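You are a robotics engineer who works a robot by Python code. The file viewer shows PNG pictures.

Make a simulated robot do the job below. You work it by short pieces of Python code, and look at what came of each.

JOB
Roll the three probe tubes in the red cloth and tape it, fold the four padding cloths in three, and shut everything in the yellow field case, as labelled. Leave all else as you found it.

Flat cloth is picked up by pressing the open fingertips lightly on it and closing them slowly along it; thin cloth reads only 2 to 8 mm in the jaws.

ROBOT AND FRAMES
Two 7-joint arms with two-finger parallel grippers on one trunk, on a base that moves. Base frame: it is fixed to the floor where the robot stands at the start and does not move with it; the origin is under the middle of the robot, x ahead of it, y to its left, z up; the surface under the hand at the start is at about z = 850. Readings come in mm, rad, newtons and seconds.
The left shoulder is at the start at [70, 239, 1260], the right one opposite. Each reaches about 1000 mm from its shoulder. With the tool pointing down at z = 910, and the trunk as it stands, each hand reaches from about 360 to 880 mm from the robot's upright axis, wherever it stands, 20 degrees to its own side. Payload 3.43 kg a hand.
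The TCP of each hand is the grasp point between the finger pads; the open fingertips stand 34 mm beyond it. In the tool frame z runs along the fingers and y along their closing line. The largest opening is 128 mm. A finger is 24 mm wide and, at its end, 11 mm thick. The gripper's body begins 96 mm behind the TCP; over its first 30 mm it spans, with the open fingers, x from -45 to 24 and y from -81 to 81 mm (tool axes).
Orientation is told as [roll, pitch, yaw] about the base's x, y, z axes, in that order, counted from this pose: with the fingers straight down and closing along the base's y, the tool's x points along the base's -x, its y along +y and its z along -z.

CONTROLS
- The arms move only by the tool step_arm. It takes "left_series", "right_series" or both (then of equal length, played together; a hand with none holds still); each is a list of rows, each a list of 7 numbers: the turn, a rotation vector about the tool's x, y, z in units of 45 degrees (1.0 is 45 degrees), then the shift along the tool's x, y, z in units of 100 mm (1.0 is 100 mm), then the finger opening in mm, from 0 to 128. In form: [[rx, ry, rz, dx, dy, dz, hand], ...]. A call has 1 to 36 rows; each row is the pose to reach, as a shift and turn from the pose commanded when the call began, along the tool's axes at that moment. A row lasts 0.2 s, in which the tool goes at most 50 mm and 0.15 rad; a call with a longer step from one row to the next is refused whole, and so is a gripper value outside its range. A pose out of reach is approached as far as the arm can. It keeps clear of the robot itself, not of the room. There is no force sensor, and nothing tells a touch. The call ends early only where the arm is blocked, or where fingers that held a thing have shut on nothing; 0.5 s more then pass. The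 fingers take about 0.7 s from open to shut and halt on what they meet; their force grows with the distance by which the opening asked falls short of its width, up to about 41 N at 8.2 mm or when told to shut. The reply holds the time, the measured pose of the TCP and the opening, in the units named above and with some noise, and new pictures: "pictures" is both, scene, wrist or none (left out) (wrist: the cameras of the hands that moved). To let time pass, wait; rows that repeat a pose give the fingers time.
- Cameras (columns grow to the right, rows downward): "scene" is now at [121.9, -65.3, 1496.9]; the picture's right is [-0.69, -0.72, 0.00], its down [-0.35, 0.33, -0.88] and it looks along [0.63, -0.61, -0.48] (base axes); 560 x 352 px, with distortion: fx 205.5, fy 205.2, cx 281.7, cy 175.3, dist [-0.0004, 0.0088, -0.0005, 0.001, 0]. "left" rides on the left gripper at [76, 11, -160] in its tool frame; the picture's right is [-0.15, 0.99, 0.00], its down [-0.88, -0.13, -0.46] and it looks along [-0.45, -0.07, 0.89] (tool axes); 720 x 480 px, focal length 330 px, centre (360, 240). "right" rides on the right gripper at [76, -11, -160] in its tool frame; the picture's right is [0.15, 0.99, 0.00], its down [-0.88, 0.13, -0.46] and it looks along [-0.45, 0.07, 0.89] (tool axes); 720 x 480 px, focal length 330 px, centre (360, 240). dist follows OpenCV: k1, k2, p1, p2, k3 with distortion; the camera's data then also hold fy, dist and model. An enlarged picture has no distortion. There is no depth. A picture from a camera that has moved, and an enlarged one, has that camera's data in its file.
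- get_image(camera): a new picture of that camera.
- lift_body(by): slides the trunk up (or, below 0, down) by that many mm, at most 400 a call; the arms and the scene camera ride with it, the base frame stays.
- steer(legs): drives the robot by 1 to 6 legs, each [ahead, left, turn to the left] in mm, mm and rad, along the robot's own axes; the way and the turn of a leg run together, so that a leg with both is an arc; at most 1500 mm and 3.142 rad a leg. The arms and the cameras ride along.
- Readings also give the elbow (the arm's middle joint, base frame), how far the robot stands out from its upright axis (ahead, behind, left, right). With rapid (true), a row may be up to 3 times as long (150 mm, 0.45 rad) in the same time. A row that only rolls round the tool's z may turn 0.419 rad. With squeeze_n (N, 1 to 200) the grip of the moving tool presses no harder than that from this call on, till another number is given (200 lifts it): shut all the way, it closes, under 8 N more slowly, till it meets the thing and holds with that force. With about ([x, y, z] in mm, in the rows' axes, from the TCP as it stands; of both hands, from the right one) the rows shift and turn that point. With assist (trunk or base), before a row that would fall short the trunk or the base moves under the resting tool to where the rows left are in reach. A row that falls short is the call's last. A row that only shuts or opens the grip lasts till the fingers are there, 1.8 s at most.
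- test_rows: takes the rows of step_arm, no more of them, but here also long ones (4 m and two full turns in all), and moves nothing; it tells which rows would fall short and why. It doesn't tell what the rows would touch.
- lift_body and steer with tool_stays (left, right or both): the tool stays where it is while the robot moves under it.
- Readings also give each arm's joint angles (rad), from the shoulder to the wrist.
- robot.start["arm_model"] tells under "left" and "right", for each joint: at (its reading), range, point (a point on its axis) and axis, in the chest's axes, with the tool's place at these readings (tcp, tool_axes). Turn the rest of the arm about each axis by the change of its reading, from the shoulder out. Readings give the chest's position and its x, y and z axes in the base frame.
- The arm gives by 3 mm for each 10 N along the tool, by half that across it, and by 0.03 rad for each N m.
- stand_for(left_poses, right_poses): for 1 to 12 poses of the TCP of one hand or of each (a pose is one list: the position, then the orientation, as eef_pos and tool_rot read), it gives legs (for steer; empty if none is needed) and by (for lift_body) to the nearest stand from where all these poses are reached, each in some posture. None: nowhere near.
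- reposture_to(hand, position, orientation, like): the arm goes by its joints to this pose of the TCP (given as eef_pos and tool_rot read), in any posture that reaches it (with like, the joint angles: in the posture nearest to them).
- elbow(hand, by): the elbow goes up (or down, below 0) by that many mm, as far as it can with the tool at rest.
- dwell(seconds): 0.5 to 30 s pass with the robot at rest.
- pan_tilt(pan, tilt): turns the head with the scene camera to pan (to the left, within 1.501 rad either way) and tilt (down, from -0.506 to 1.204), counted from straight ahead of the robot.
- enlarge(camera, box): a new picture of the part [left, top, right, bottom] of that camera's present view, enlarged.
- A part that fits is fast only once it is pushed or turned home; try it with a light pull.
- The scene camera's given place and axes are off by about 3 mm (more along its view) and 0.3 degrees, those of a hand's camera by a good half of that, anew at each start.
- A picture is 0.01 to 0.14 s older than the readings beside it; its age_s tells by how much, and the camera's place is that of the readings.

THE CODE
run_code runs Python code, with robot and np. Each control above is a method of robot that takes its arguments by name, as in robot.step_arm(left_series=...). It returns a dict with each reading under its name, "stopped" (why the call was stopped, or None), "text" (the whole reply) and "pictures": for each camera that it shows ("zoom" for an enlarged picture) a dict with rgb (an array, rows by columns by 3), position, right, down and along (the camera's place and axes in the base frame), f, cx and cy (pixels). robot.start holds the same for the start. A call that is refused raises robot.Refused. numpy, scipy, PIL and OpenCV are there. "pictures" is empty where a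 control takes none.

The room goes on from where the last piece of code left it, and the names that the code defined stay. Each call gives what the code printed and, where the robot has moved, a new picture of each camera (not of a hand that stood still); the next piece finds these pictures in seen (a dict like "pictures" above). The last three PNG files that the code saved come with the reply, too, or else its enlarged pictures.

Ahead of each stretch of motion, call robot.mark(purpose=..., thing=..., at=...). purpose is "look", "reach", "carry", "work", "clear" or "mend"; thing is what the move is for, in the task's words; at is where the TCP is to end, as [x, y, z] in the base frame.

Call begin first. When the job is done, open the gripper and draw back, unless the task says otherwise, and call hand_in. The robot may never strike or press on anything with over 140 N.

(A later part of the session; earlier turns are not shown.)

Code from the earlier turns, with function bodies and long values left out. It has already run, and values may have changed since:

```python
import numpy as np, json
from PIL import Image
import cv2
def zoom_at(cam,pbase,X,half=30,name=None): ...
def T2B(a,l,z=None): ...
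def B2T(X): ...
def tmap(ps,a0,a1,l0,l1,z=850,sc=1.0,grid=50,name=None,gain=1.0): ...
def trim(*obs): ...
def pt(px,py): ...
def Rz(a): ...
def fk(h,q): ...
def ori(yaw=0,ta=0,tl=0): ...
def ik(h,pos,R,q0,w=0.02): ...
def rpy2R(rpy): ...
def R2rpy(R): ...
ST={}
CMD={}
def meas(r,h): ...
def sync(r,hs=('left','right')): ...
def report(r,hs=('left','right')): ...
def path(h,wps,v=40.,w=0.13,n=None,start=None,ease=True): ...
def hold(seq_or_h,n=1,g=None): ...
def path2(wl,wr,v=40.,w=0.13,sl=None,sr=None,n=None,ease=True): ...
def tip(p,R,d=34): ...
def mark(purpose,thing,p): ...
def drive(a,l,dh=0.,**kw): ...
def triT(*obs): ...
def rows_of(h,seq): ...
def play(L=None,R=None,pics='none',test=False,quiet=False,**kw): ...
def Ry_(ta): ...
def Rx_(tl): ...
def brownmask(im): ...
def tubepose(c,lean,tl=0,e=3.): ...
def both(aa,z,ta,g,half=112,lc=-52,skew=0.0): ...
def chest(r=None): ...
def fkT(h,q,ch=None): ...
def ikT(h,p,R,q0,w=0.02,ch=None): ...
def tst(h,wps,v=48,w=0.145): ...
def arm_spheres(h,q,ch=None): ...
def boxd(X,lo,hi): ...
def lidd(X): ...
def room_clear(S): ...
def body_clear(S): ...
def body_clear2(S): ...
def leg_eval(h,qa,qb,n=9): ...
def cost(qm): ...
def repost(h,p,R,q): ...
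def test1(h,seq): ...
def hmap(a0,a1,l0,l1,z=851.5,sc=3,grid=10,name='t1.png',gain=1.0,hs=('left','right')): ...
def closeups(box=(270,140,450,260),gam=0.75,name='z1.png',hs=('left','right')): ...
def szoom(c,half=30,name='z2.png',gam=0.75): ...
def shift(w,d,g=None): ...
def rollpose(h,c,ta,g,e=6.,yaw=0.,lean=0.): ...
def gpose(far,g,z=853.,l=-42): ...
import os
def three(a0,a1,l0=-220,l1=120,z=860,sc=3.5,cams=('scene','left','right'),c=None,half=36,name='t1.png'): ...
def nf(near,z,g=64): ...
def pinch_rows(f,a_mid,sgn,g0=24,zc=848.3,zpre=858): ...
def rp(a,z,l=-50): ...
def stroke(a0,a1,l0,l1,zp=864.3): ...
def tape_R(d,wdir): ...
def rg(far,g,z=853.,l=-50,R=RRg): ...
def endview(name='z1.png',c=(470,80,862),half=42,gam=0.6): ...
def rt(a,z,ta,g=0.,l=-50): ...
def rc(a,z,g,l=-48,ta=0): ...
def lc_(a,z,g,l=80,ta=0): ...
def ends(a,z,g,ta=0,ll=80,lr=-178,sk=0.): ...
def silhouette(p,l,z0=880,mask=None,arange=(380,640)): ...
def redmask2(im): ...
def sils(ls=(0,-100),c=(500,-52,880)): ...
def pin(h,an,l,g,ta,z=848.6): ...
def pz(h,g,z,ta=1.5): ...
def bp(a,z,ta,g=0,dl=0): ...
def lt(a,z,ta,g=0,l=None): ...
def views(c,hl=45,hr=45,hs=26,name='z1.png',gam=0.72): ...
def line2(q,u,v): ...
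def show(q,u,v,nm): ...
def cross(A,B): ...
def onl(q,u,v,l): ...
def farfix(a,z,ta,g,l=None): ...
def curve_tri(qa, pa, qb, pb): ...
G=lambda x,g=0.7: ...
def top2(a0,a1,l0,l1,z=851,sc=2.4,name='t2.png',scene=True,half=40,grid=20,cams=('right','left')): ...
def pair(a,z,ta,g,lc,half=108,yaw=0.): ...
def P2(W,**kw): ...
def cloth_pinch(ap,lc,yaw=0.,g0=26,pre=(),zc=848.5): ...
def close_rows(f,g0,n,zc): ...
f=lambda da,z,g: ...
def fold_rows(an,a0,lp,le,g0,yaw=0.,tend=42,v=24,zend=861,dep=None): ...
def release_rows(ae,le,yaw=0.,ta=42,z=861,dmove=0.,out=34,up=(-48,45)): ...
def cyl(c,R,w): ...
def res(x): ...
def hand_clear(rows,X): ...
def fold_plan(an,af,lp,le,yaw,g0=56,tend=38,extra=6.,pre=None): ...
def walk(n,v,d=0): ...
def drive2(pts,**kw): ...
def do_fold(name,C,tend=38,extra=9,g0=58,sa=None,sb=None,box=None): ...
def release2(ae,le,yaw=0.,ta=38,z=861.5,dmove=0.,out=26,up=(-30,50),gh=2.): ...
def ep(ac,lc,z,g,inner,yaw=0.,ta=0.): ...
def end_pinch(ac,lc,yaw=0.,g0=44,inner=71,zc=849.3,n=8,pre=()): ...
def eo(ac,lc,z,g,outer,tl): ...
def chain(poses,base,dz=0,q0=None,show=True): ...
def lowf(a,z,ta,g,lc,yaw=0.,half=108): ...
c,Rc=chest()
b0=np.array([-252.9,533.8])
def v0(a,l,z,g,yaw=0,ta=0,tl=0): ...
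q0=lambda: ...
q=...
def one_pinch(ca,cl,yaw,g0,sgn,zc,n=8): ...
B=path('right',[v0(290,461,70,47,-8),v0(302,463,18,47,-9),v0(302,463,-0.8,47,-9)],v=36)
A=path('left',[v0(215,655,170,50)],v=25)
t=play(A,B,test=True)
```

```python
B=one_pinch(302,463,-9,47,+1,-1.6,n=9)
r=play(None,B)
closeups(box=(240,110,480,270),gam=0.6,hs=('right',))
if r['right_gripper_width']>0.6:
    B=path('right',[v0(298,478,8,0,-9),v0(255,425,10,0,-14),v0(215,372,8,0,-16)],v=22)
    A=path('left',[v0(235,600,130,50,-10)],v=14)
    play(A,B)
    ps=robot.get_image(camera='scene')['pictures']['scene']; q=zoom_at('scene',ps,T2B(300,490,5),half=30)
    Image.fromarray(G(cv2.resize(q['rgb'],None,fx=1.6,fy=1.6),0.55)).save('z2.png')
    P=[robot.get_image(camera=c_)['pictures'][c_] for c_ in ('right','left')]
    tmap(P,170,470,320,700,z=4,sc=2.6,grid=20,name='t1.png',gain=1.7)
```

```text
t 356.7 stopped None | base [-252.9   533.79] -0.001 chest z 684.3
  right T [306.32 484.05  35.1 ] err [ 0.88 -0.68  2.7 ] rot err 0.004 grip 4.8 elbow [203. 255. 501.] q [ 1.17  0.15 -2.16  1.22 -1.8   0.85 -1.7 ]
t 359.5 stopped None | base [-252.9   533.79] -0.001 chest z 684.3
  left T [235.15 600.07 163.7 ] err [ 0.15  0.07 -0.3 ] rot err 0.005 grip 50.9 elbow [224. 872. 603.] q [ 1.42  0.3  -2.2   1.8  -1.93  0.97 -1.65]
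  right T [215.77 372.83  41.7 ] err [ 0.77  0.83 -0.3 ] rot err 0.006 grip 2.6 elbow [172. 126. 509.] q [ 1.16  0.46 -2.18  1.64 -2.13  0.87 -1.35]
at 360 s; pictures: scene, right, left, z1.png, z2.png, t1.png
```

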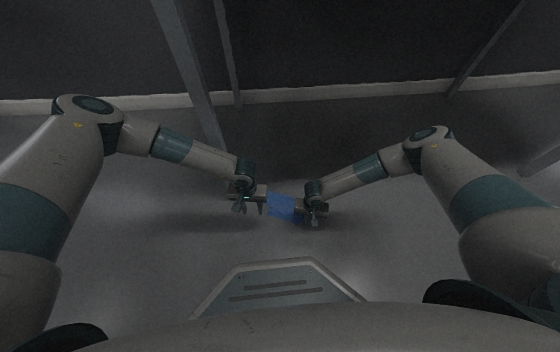

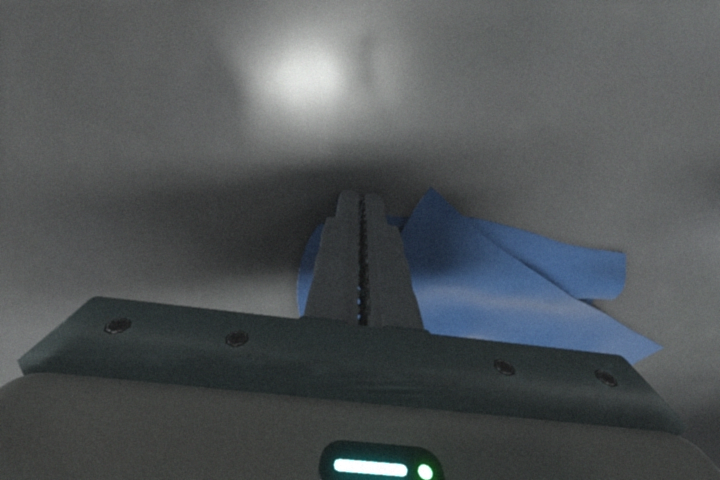

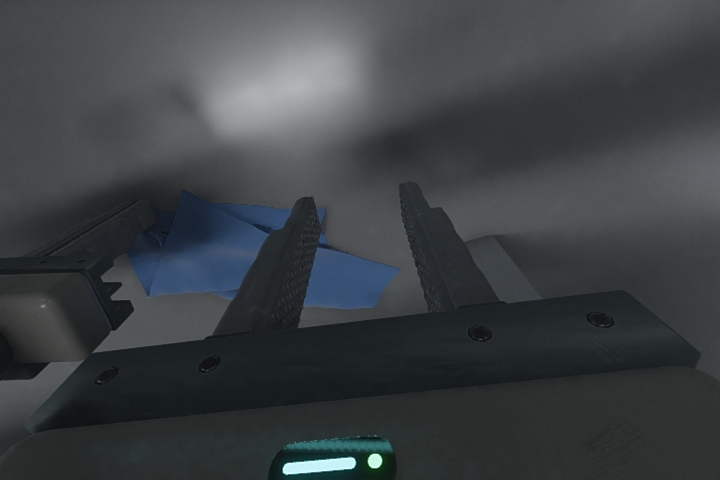

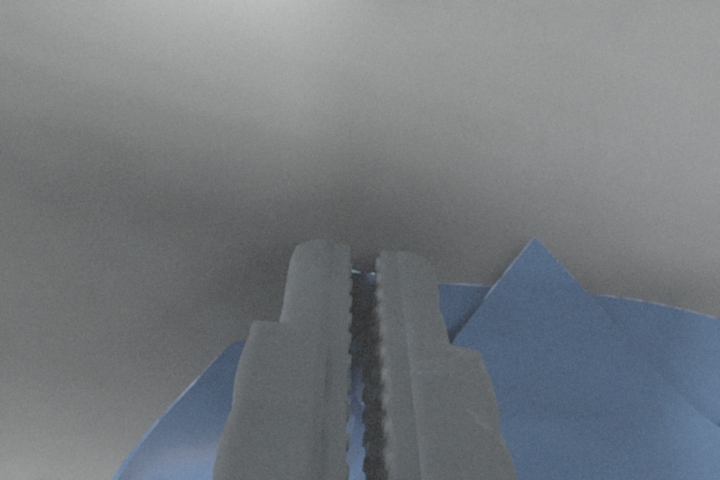

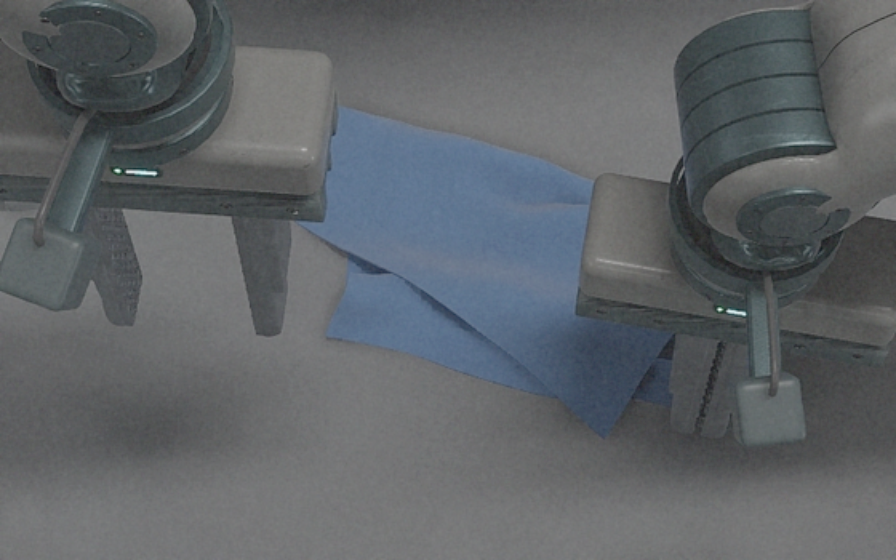

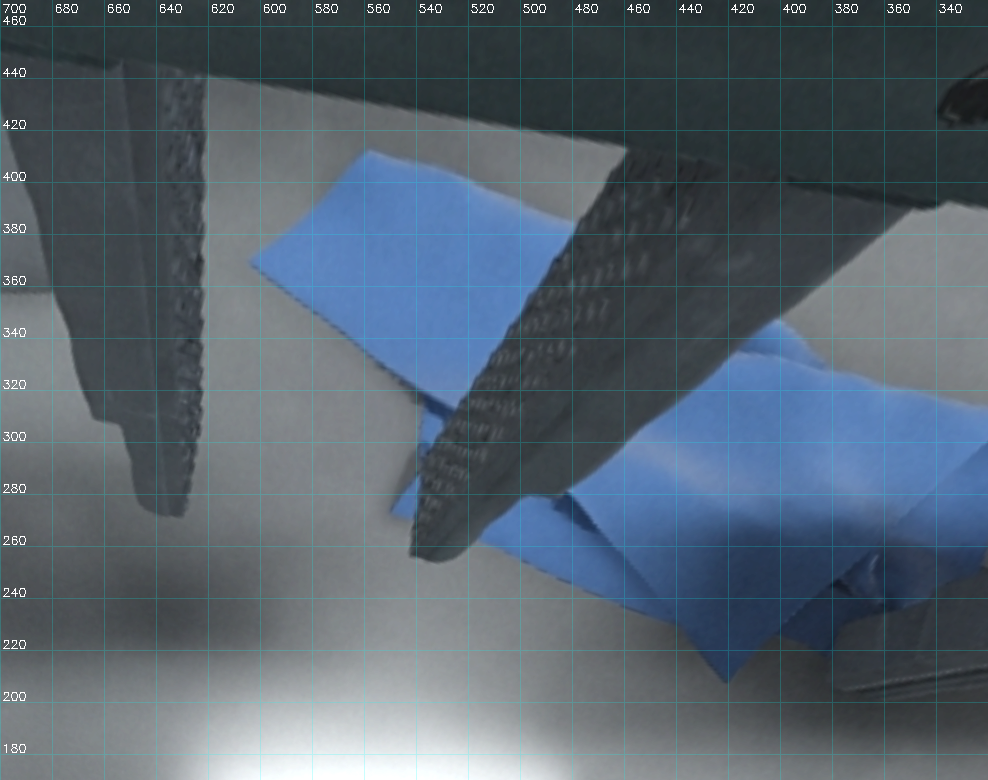

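```python
for cam in ('scene','left','right'):
    p=robot.get_image(camera=cam)['pictures'][cam]
    Image.fromarray(G(p['rgb'],0.7) if not isinstance(G(p['rgb'],0.7),Image.Image) else np.array(G(p['rgb'],0.7))).save('c_'+cam+'.png')
report(ST['r'])
```

```text
t 359.5 stopped None | base [-252.9   533.79] -0.001 chest z 684.3
  left T [235.15 600.07 163.7 ] err [ 0.15  0.07 -0.3 ] rot err 0.005 grip 50.9 elbow [224. 872. 603.] q [ 1.42  0.3  -2.2   1.8  -1.93  0.97 -1.65]
  right T [215.77 372.83  41.7 ] err [ 0.77  0.83 -0.3 ] rot err 0.006 grip 2.6 elbow [172. 126. 509.] q [ 1.16  0.46 -2.18  1.64 -2.13  0.87 -1.35]
at 360 s; pictures: c_scene.png, c_left.png, c_right.png
```

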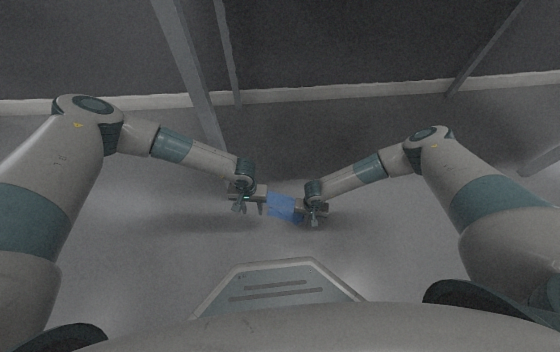

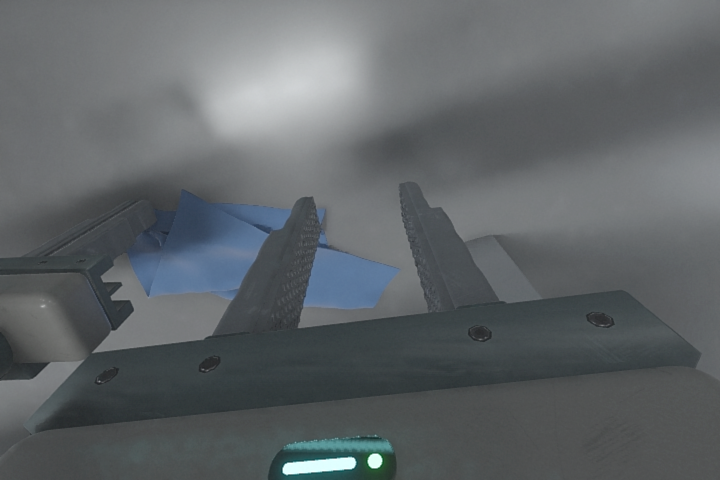

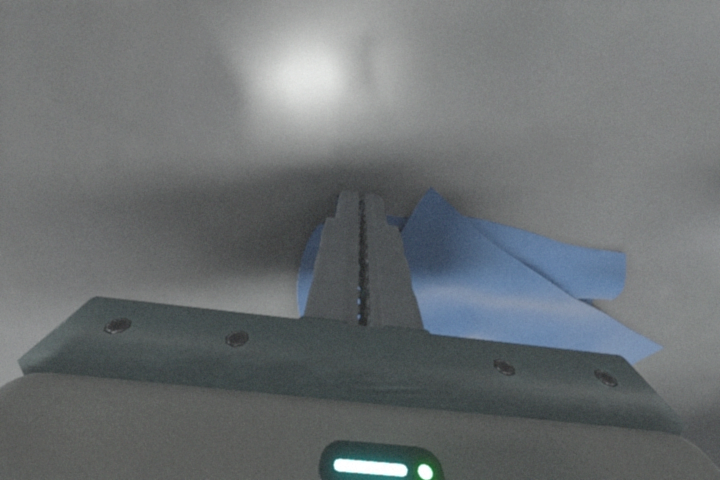

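```python
P={c_:robot.get_image(camera=c_)['pictures'][c_] for c_ in ('left','right','scene')}
ims=[]
for c_ in ('left','right'):
    q=zoom_at(c_,P[c_],T2B(270,510,3),half=110)
    tmap([P[c_],q],170,400,340,630,z=3,sc=2.6,grid=20,name='_t.png',gain=1.5); ims.append(np.array(Image.open('_t.png')))
os.remove('_t.png'); Image.fromarray(np.hstack(ims)).save('t2.png')
Q=views((272,535,3),hl=45,hr=45,hs=0,name='z1.png')
```

```text
at 360 s; pictures: t2.png, z1_left.png, z1_right.png
```

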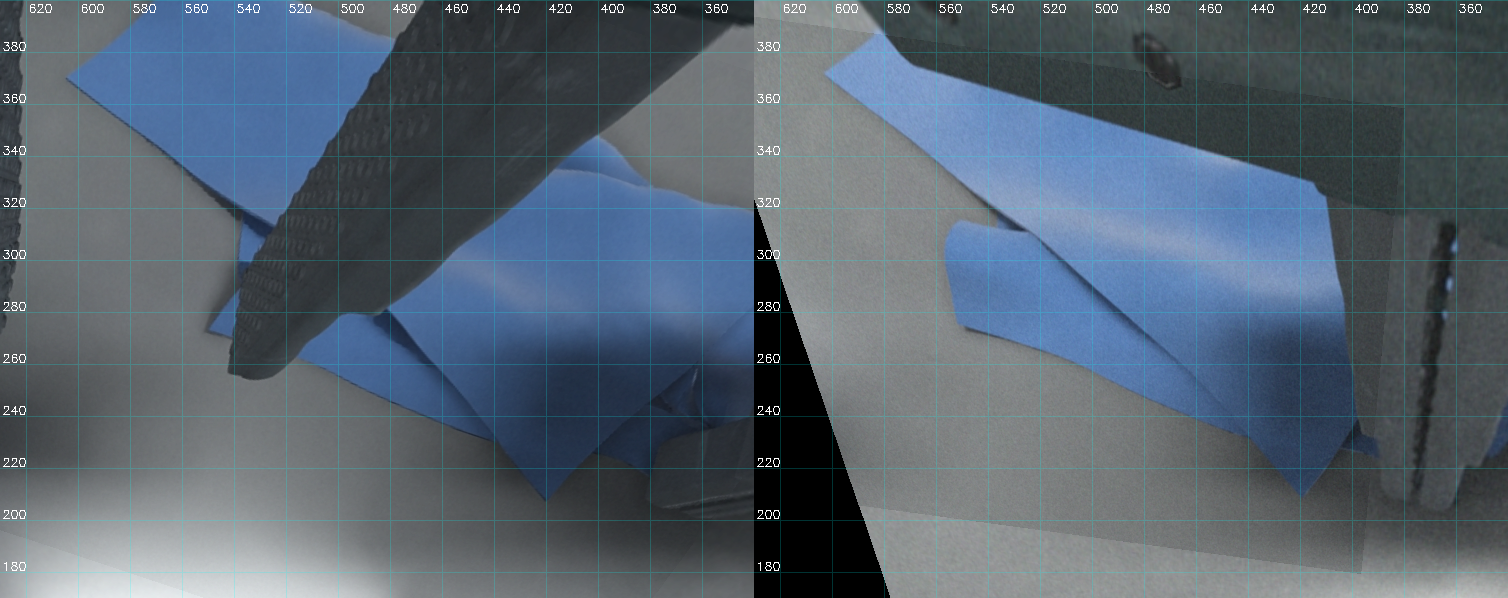

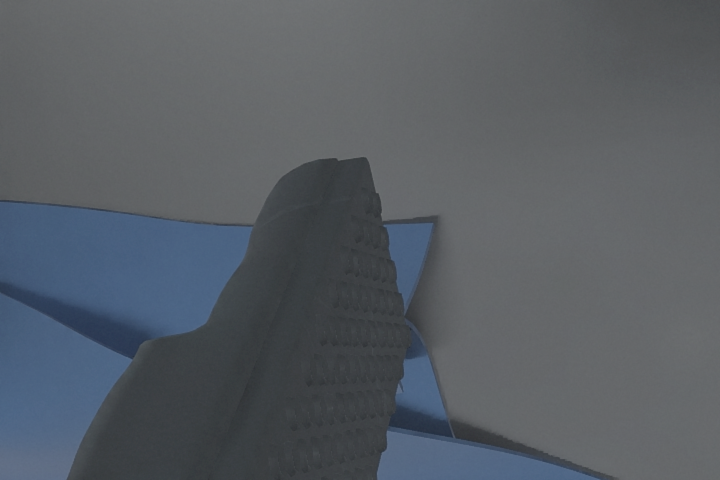

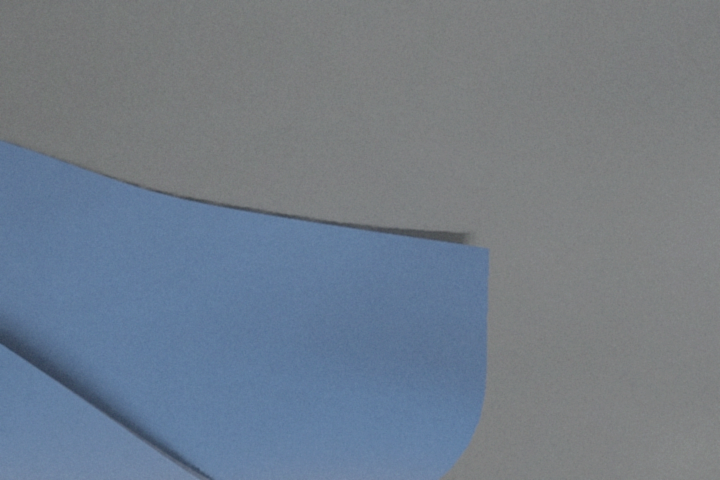

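```python
yaw=-20; g0=48
u=Rz(np.radians(yaw))@np.array([0,1.,0]); n_=Rz(np.radians(yaw))@np.array([1.,0,0])
C3=np.array([273,548,0.])
cen=C3-11*u+8*n_-g0/2*u
print(cen, np.linalg.norm(cen[:2]-np.array([215,372])))
A=path('left',[v0(cen[0]-3,cen[1]+14,55,g0,yaw+2),v0(cen[0],cen[1],22,g0,yaw)],v=30)
t=play(A,None,test=True)
mark('mend','blue padding cloth',v0(cen[0],cen[1],-1.6,0,yaw)[0])
r=play(A,None)
P={c_:robot.get_image(camera=c_)['pictures'][c_] for c_ in ('left','right','scene')}
ims=[]
for c_ in ('left','right'):
    q=zoom_at(c_,P[c_],T2B(270,510,3),half=110)
    tmap([P[c_],q],190,360,420,600,z=3,sc=3.6,grid=20,name='_t.png',gain=1.5); ims.append(np.array(Image.open('_t.png')))
os.remove('_t.png'); Image.fromarray(np.hstack(ims)).save('t2.png')
```

```text
[268.55 512.37   0.  ] 150.2407772826659
6 rows: every row is in reach
t 361.2 stopped None | base [-252.9   533.79] 0.001 chest z 684.3
  left T [269.71 512.49  55.7 ] err [ 1.16  0.12 -0.3 ] rot err 0.004 grip 48.0 elbow [210. 763. 514.] q [ 1.21  0.04 -2.2   1.3  -1.83  0.89 -2.02]
at 361 s; pictures: scene, left, t2.png
```

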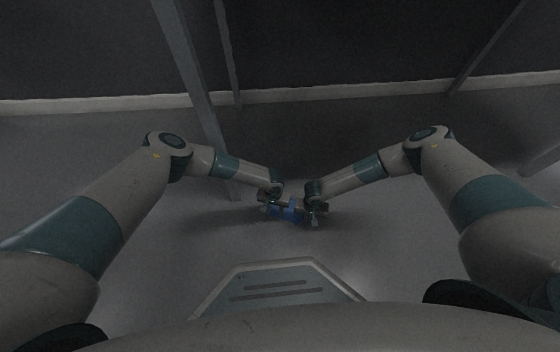

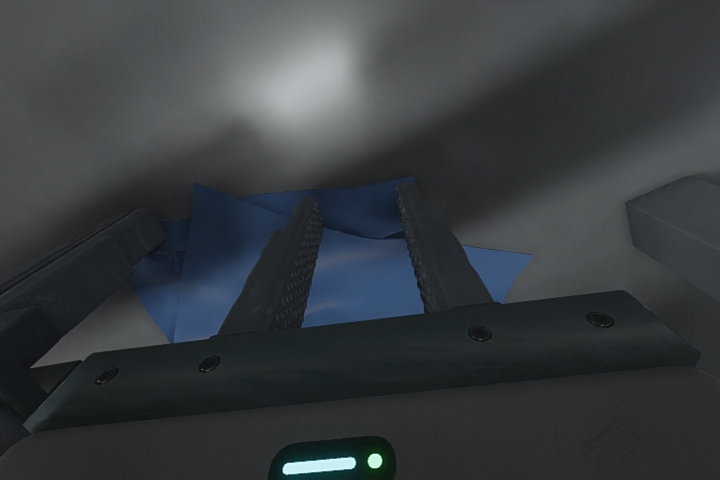

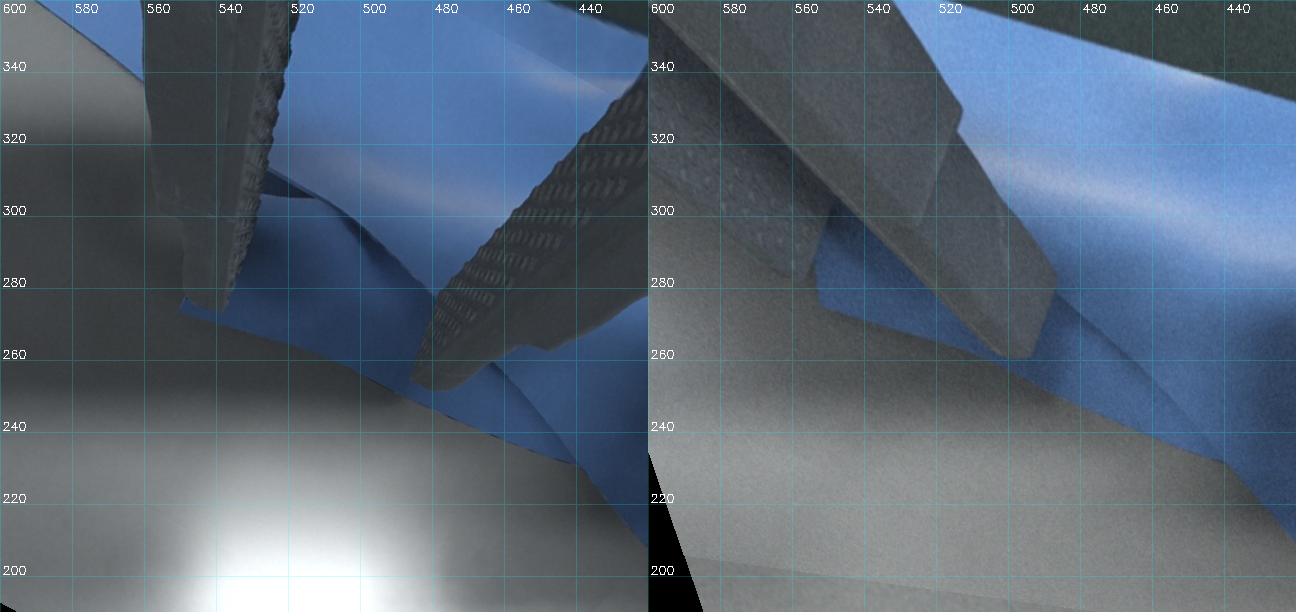

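```python
A,B=path2([v0(cen[0],cen[1],8,g0,yaw),v0(cen[0],cen[1],-1.2,g0,yaw)],[v0(215,372,9,0,-16,0,7),v0(215,372,9,0,-16,0,12)],v=10,w=0.08)
a=one_pinch(cen[0],cen[1],yaw,g0,-0.4,-1.6,n=9)
A=A+a
t=play(A,B,test=True)
if 'every row' in t['text']:
    r=play(A,B)
    P={c_:robot.get_image(camera=c_)['pictures'][c_] for c_ in ('left','right','scene')}
    ims=[]
    for c_ in ('left','right'):
        q=zoom_at(c_,P[c_],T2B(270,480,3),half=110)
        tmap([P[c_],q],190,380,350,600,z=3,sc=3.0,grid=20,name='_t.png',gain=1.5); ims.append(np.array(Image.open('_t.png')))
    os.remove('_t.png'); Image.fromarray(np.hstack(ims)).save('t2.png')
```

```text
13 rows: every row is in reach
t 369.1 stopped None | base [-252.9   533.79] 0.001 chest z 684.3
  left T [268.5 505.8  36.1] err [3.03 1.89 3.7 ] rot err 0.015 grip 5.1 elbow [202. 750. 498.] q [ 1.17  0.02 -2.2   1.24 -1.85  0.87 -2.03]
  right T [214.06 365.69  41.6 ] err [ 1.01  0.48 -0.66] rot err 0.004 grip 2.6 elbow [142.  77. 504.] q [ 1.11  0.59 -2.14  1.68 -2.24  0.67 -1.38]
at 369 s; pictures: scene, right, left, t2.png
```

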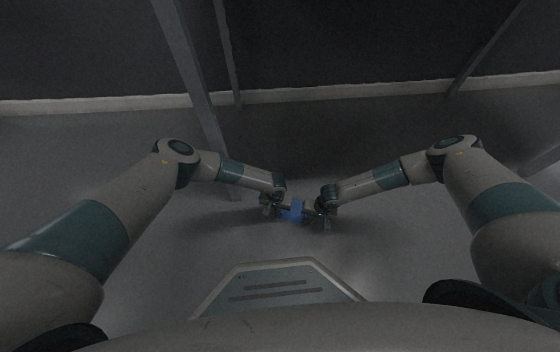

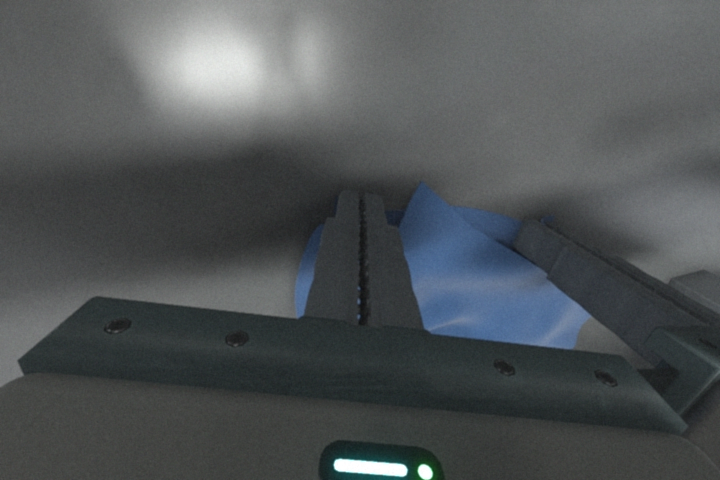

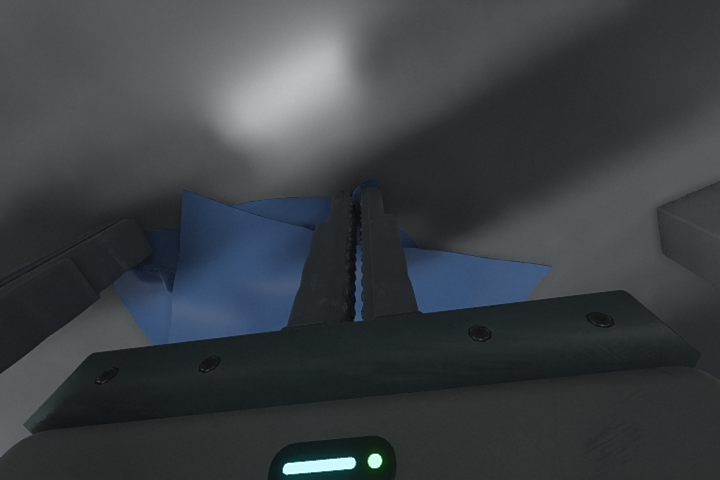

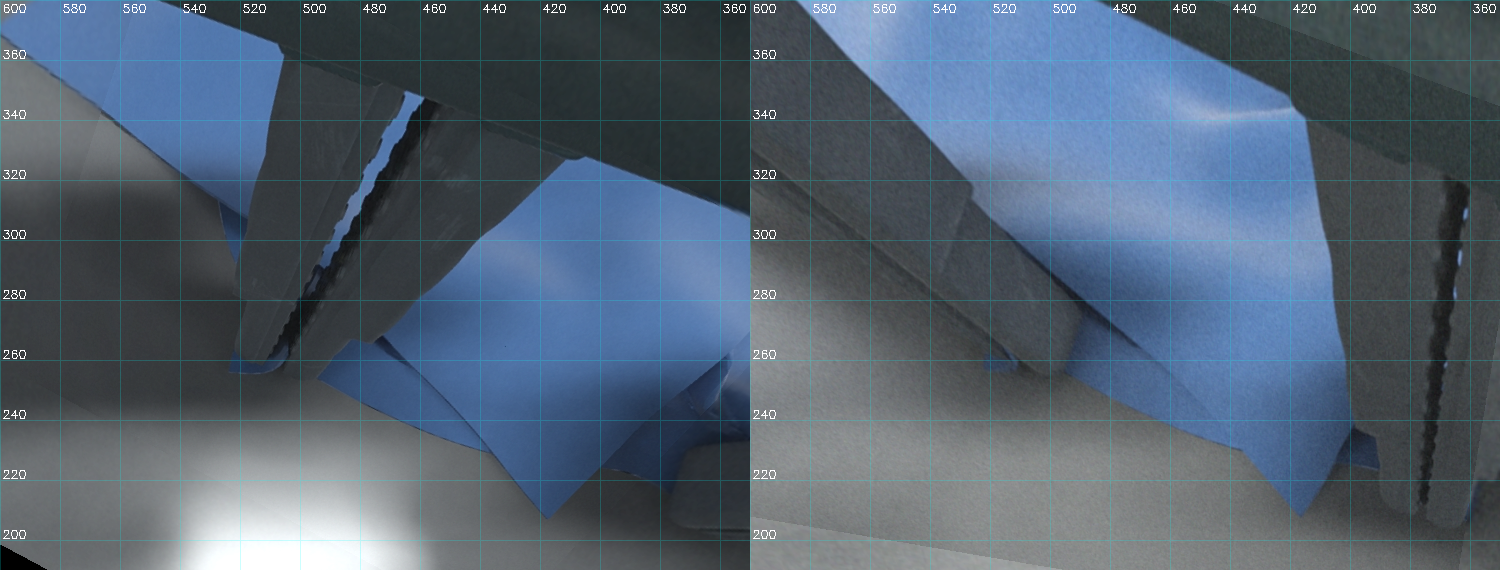

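```python
def two(ac,lc,z,half,yaw,tl,g=0,ta=0):
    u=Rz(np.radians(yaw))@np.array([0,1.,0])
    return v0(ac+half*u[0],lc+half*u[1],z,g,yaw,ta,-tl),v0(ac-half*u[0],lc-half*u[1],z,g,yaw,ta,tl)
W=[(v0(265.5,504,20,0,-20,0,-2),v0(215,372,24,0,-17,0,11)),two(236,440,90,70,-17,7),two(222,450,210,70,-9,7),two(205,460,330,70,0,7)]
A,B=P2(W,v=26,w=0.1)
t=play(A,B,test=True)
if 'every row' in t['text']:
    mark('mend','blue padding cloth',A[-1][0]); r=play(A,B)
    Q=views((205,460,200),hl=0,hr=0,hs=50,name='z1.png')
```

```text
15 rows: every row is in reach
t 372.9 stopped None | base [-252.9   533.79] 0.001 chest z 685.5
  left T [204.83 533.6  363.  ] err [-0.17 -0.55 -0.75] rot err 0.004 grip 2.2 elbow [230. 875. 725.] q [ 1.7   0.32 -1.97  2.09 -1.68  1.08 -1.36]
  right T [205.87 385.29 363.5 ] err [ 0.87 -0.57 -0.25] rot err 0.005 grip 2.2 elbow [166.  45. 728.] q [ 1.73  0.68 -2.05  2.24 -1.71  1.07 -1.59]
at 373 s; pictures: scene, right, left, z1_scene.png
```

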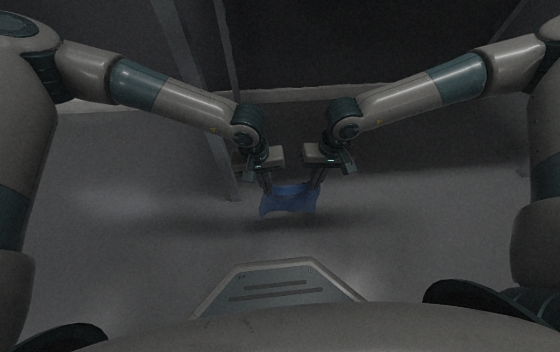

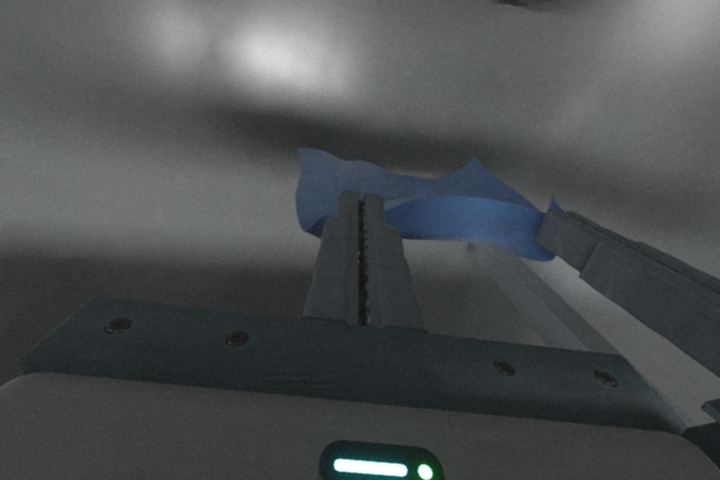

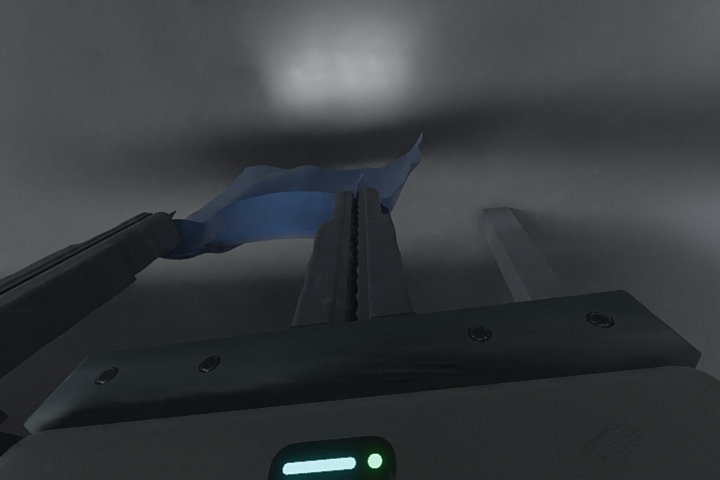

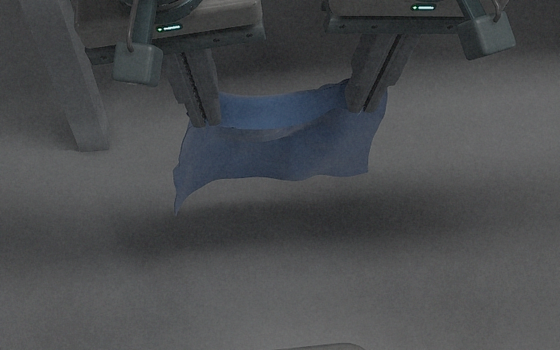

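```python
mark('mend','blue padding cloth',(205,534,863))
r=robot.lift_body(by=400); sync(r); report(r)
if not r['stopped']:
    r=robot.lift_body(by=100); sync(r); report(r)
print(CMD['left'][2],CMD['right'][2])
for cam in ('scene','left','right'):
    p=robot.get_image(camera=cam)['pictures'][cam]
```

```text
t 379.1 stopped None | base [-252.9   533.79] 0.001 chest z 1082.3
  left T [205.58 533.5  762.4 ] err [0. 0. 0.] rot err 0.0 grip 2.2 elbow [ 230.  876. 1123.] q [ 1.7   0.32 -1.97  2.09 -1.68  1.08 -1.36]
  right T [206.66 384.69 762.5 ] err [0. 0. 0.] rot err 0.0 grip 2.2 elbow [ 165.   44. 1126.] q [ 1.74  0.68 -2.05  2.24 -1.71  1.07 -1.58]
t 381.1 stopped None | base [-252.9   533.79] 0.001 chest z 1185.8
  left T [205.79 533.14 862.3 ] err [0. 0. 0.] rot err 0.0 grip 2.2 elbow [ 230.  875. 1223.] q [ 1.69  0.32 -1.97  2.09 -1.69  1.09 -1.36]
  right T [206.73 384.81 862.2 ] err [0. 0. 0.] rot err 0.0 grip 2.2 elbow [ 166.   44. 1227.] q [ 1.73  0.68 -2.06  2.24 -1.72  1.07 -1.58]
0.0 0.0
at 381 s; pictures: scene, right, left
```

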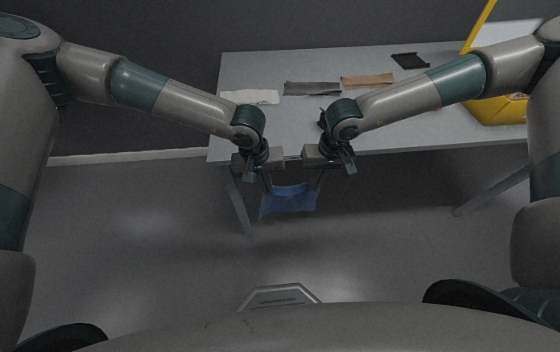

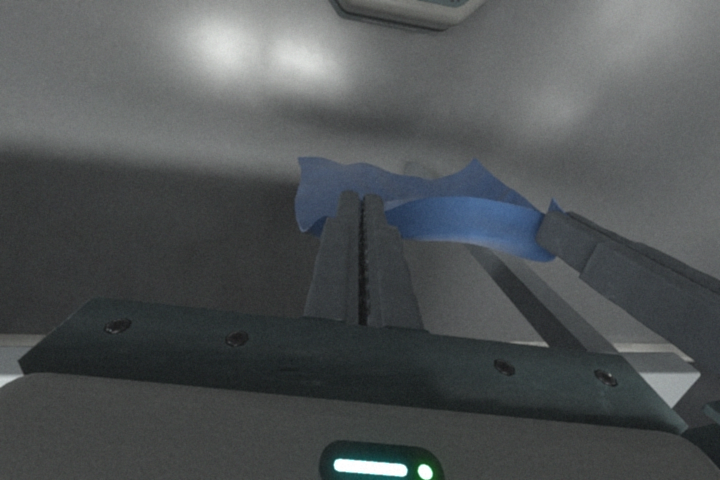

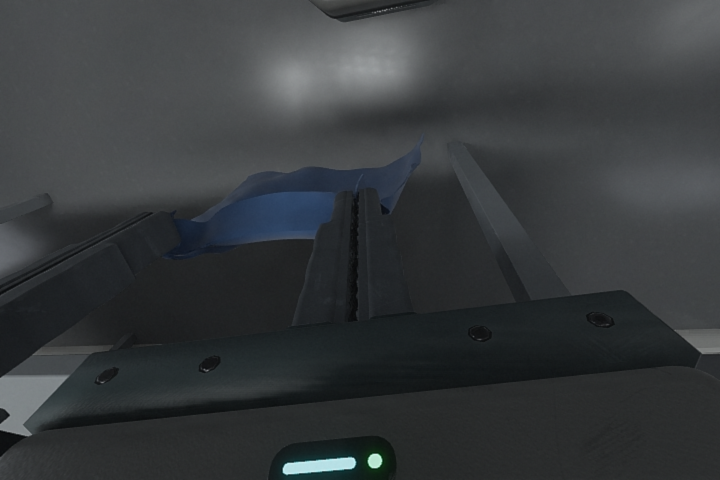

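```python
Q=views((215,460,700),hl=95,hr=95,hs=34,name='z1.png')
Pl=robot.get_image(camera='left')['pictures']['left']; Pr=robot.get_image(camera='right')['pictures']['right']; Ps=robot.get_image(camera='scene')['pictures']['scene']
```

```text
at 381 s; pictures: z1_left.png, z1_right.png, z1_scene.png
```

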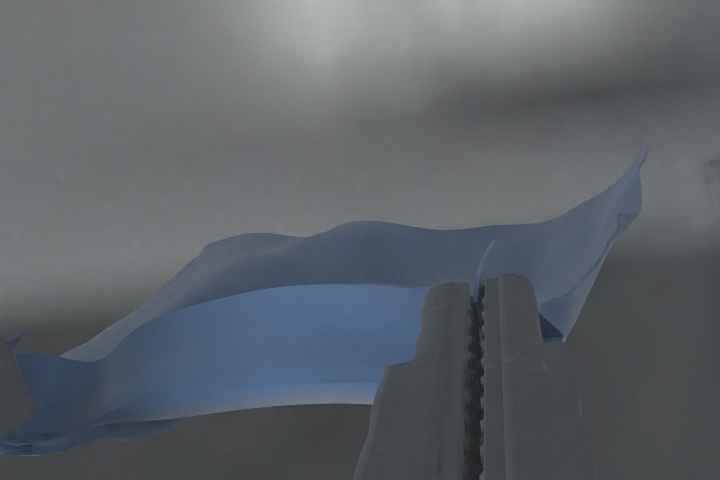

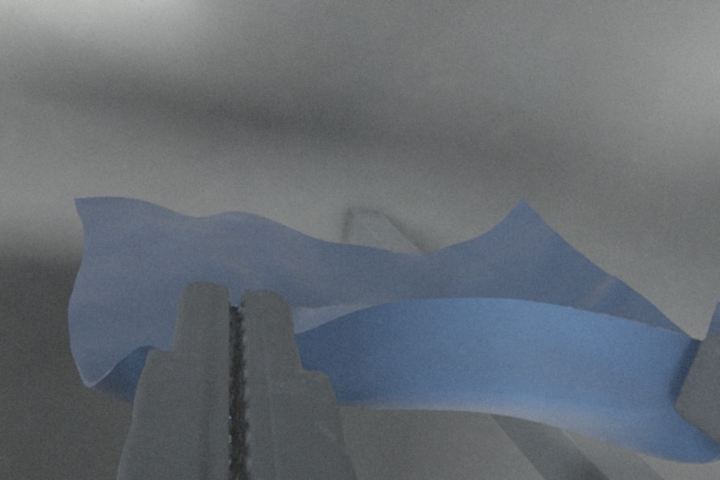

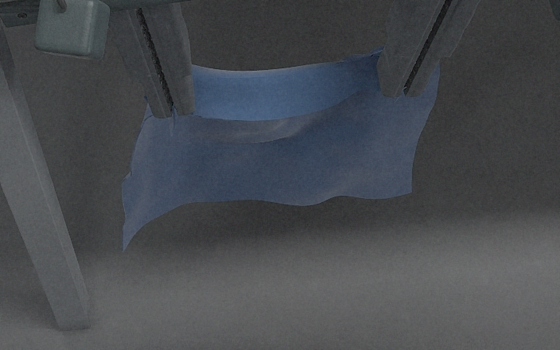

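```python
print('bottom-left',triT((Q['left'],648,135),(Q['right'],524,200),(Q['scene'],123,253)))
print('bottom-right',triT((Q['left'],205,245),(Q['right'],75,199),(Q['scene'],412,193)))
print('wave1',triT((Q['left'],362,221),(Q['right'],235,212),(Q['scene'],305,206)))
print('wave2',triT((Q['left'],525,224),(Q['right'],420,254),(Q['scene'],200,203)))
print('C3 tip',triT((Q['left'],496,240),(Q['scene'],173,136)))
print(c,Rc,b0)
```

```text
bottom-left (array([210.4, 581.1, 594.7]), [2.4, 1.4, 1.9])
bottom-right (array([234.2, 345.7, 607.3]), [1.5, 1.7, 2.0])
wave1 (array([236.9, 429.2, 590.1]), [2.9, 2.9, 4.9])
wave2 (array([238. , 518.7, 620.7]), [0.7, 2.0, 1.6])
C3 tip (array([186.4, 532.9, 822. ]), [0.3, 0.3])
[-249.69  529.82 1185.1 ] [[ 1. -0.  0.]
 [ 0.  1. -0.]
 [-0.  0.  1.]] [-252.9  533.8]
at 381 s; pictures: none, as the robot has not moved
```

```python
W=[two(225,480,980,70,0,7,0,10),two(262,505,1098,70,0,7,0,24),two(400,528,1122,70,0,7,0,32),two(560,534,1118,70,0,7,0,34),two(622,534,1100,70,0,7,0,34)]
A,B=P2(W,v=42,w=0.12)
W2=[two(590,534,1068,70,0,7,0,32),two(535,534,1025,70,0,7,0,26),two(440,534,945,70,0,7,0,14),two(372,534,885,70,0,7,0,3),two(350,534,862,70,0,7,0,0)]
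a,b=P2(W2,v=26,w=0.12,sl=A[-1],sr=B[-1])
t=play(A+a,B+b,test=True)
q_={h:np.array(ST['r'][h+'_joint angles']) for h in ('left','right')}
_=chain([('w%d'%i,w) for i,w in enumerate(W+W2)],(-253,534),0,q_)
```

```text
33 rows: every row is in reach
w0             | [ 1.95  0.4  -1.83  2.2  -1.54  1.2  -1.37] e0/0.00 elb [ 195.  910. 1330.] | [ 2.    0.67 -1.9   2.31 -1.54  1.19 -1.54] e0/0.00 elb [ 142.   51. 1325.]
w1             | [ 2.15  0.48 -1.74  2.22 -1.53  1.29 -1.42] e0/0.00 elb [ 147.  942. 1398.] | [ 2.19  0.62 -1.8   2.28 -1.52  1.26 -1.5 ] e0/0.00 elb [ 118.   70. 1394.]
w2             | [ 2.1   0.5  -1.81  1.94 -1.67  1.22 -1.7 ] e0/0.00 elb [ 154.  952. 1377.] | [ 2.13  0.52 -1.84  1.95 -1.66  1.2  -1.71] e0/0.00 elb [ 148.  107. 1384.]
w3             | [ 1.96  0.37 -1.81  1.4  -1.64  1.13 -2.1 ] e0/0.00 elb [ 196.  899. 1335.] | [ 1.98  0.37 -1.84  1.4  -1.63  1.11 -2.09] e0/0.00 elb [ 196.  169. 1342.]
w4             | [ 1.88  0.28 -1.8   1.12 -1.61  1.09 -2.28] e0/0.00 elb [ 217.  859. 1307.] | [ 1.89  0.27 -1.82  1.12 -1.59  1.08 -2.28] e0/0.00 elb [ 217.  209. 1312.]
w5             | [ 1.88  0.33 -1.82  1.27 -1.64  1.09 -2.17] e0/0.00 elb [ 213.  880. 1302.] | [ 1.89  0.32 -1.85  1.27 -1.62  1.07 -2.17] e0/0.00 elb [ 214.  188. 1308.]
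w6             | [ 1.86  0.38 -1.84  1.43 -1.62  1.12 -2.08] e0/0.00 elb [ 209.  902. 1295.] | [ 1.88  0.37 -1.87  1.43 -1.6   1.1  -2.07] e0/0.00 elb [ 210.  167. 1301.]
w7             | [ 1.8   0.43 -1.88  1.63 -1.55  1.15 -1.96] e0/0.00 elb [ 207.  924. 1269.] | [ 1.82  0.42 -1.9   1.63 -1.53  1.13 -1.95] e0/0.00 elb [ 209.  145. 1276.]
w8             | [ 1.73  0.45 -1.89  1.69 -1.46  1.17 -1.94] e0/0.00 elb [ 211.  929. 1238.] | [ 1.74  0.44 -1.92  1.69 -1.45  1.15 -1.94] e0/0.00 elb [ 213.  140. 1245.]
w9             | [ 1.7   0.45 -1.91  1.71 -1.45  1.16 -1.93] e0/0.00 elb [ 211.  931. 1224.] | [ 1.71  0.44 -1.93  1.71 -1.44  1.14 -1.92] e0/0.00 elb [ 214.  139. 1231.]
at 381 s; pictures: scene
```

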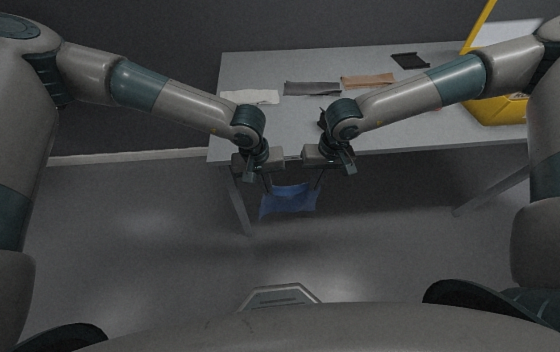

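```python
mark('mend','blue padding cloth',b[-1][0])
r=play(A,B)
Q=views((640,534,900),hl=110,hr=110,hs=34,name='z1.png')
```

```text
t 386.0 stopped None | base [-252.9   533.79] 0.001 chest z 1184.9
  left T [ 602.39  609.41 1129.1 ] err [-0.74  1.27  1.12] rot err 0.009 grip 2.2 elbow [ 215.  866. 1313.] q [ 1.9   0.3  -1.8   1.16 -1.6   1.09 -2.27]
  right T [ 602.12  460.94 1129.2 ] err [-1.01  1.08  1.22] rot err 0.005 grip 2.2 elbow [ 215.  204. 1317.] q [ 1.91  0.28 -1.82  1.15 -1.6   1.09 -2.25]
at 388 s; pictures: scene, right, left, z1_left.png, z1_right.png, z1_scene.png
```

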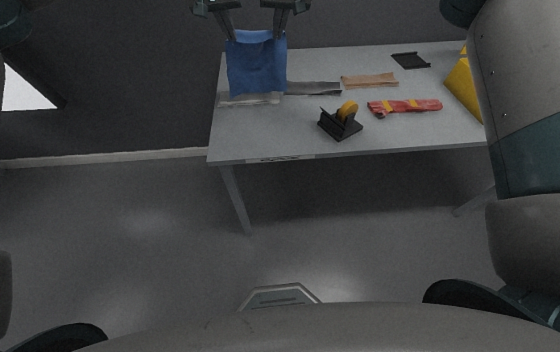

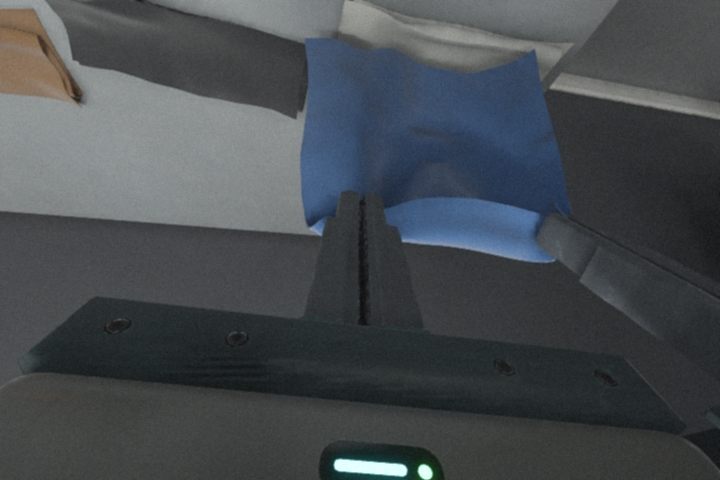

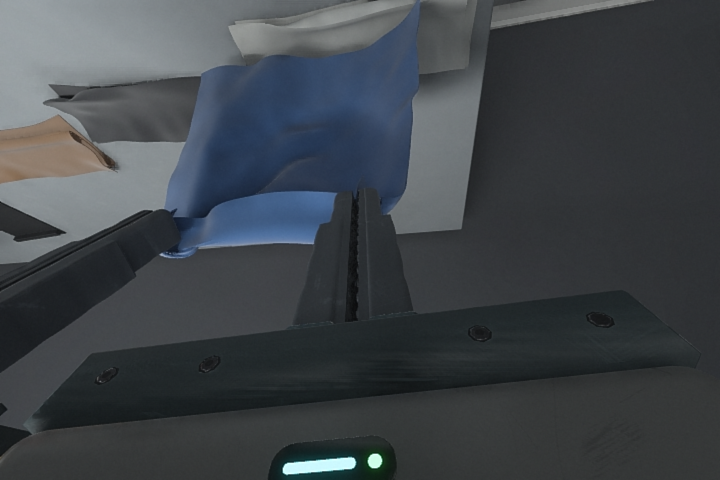

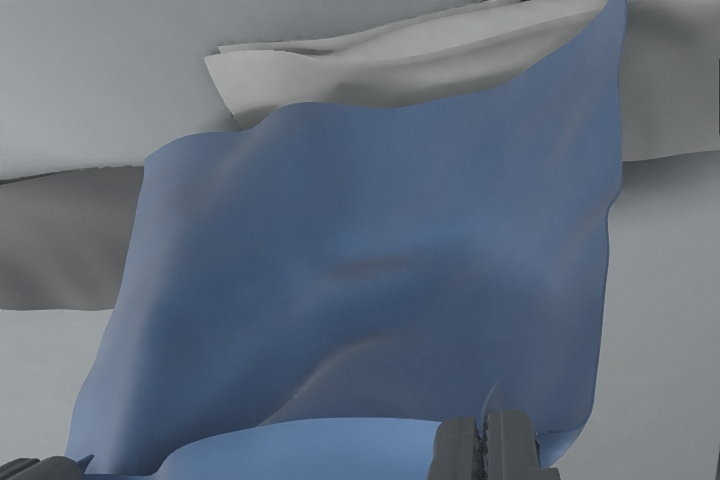

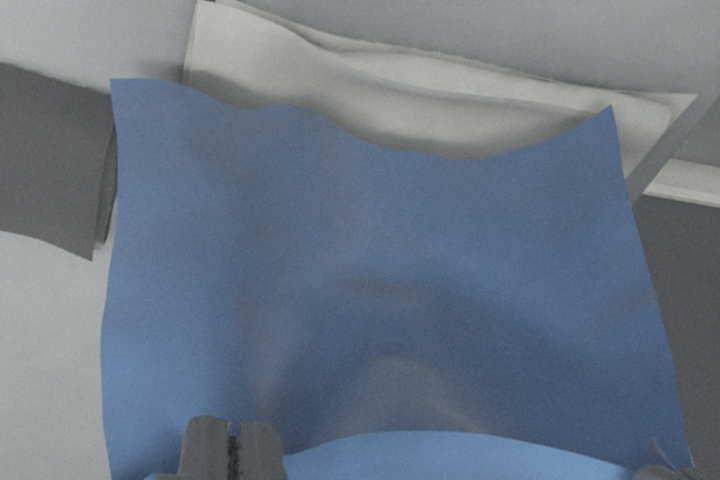

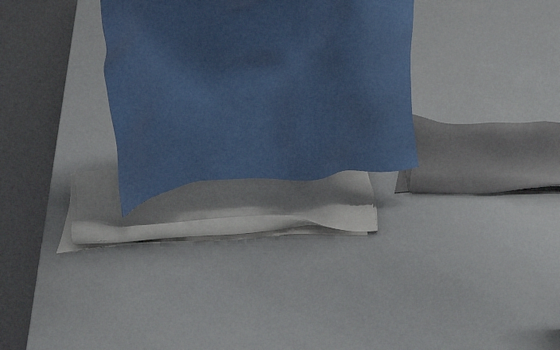

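```python
print('bottom-left',triT((Q['right'],611,104),(Q['scene'],123,218)))
print('bottom-right',triT((Q['left'],145,161),(Q['right'],111,79),(Q['scene'],417,167)))
print('wave1',triT((Q['left'],300,102),(Q['right'],290,104),(Q['scene'],315,180)))
print('wave2',triT((Q['left'],490,90),(Q['right'],470,159),(Q['scene'],200,181)))
```

```text
bottom-left (array([619.7, 657.3, 880.9]), [2.6, 2.6])
bottom-right (array([639.1, 422.9, 899.3]), [0.8, 2.9, 2.6])
wave1 (array([635.2, 504.7, 892.8]), [6.6, 5.5, 3.8])
wave2 (array([643.3, 595.3, 894.8]), [5.2, 4.7, 2.3])
at 388 s; pictures: none, as the robot has not moved
```

```python
W2=[two(636,534,1080,70,0,7,0,33),two(598,534,1050,70,0,7,0,31),two(540,534,1012,70,0,7,0,26),two(445,534,942,70,0,7,0,14),two(375,534,886,70,0,7,0,3),two(352,534,864,70,0,7,0,0)]
a,b=P2(W2,v=24,w=0.12)
r=play(a,b)
top2(300,740,380,740,sc=2.0,half=60,z=852)
```

```text
t 392.7 stopped None | base [-252.9   533.79] 0.001 chest z 1184.1
  left T [351.47 609.35 898.6 ] err [-0.53  1.21  0.85] rot err 0.009 grip 2.2 elbow [ 210.  934. 1228.] q [ 1.71  0.46 -1.9   1.73 -1.44  1.16 -1.93]
  right T [350.68 460.52 899.3 ] err [-1.32  0.66  1.55] rot err 0.004 grip 2.2 elbow [ 214.  136. 1232.] q [ 1.72  0.44 -1.92  1.73 -1.44  1.16 -1.9 ]
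at 393 s; pictures: scene, right, left, t2.png
```

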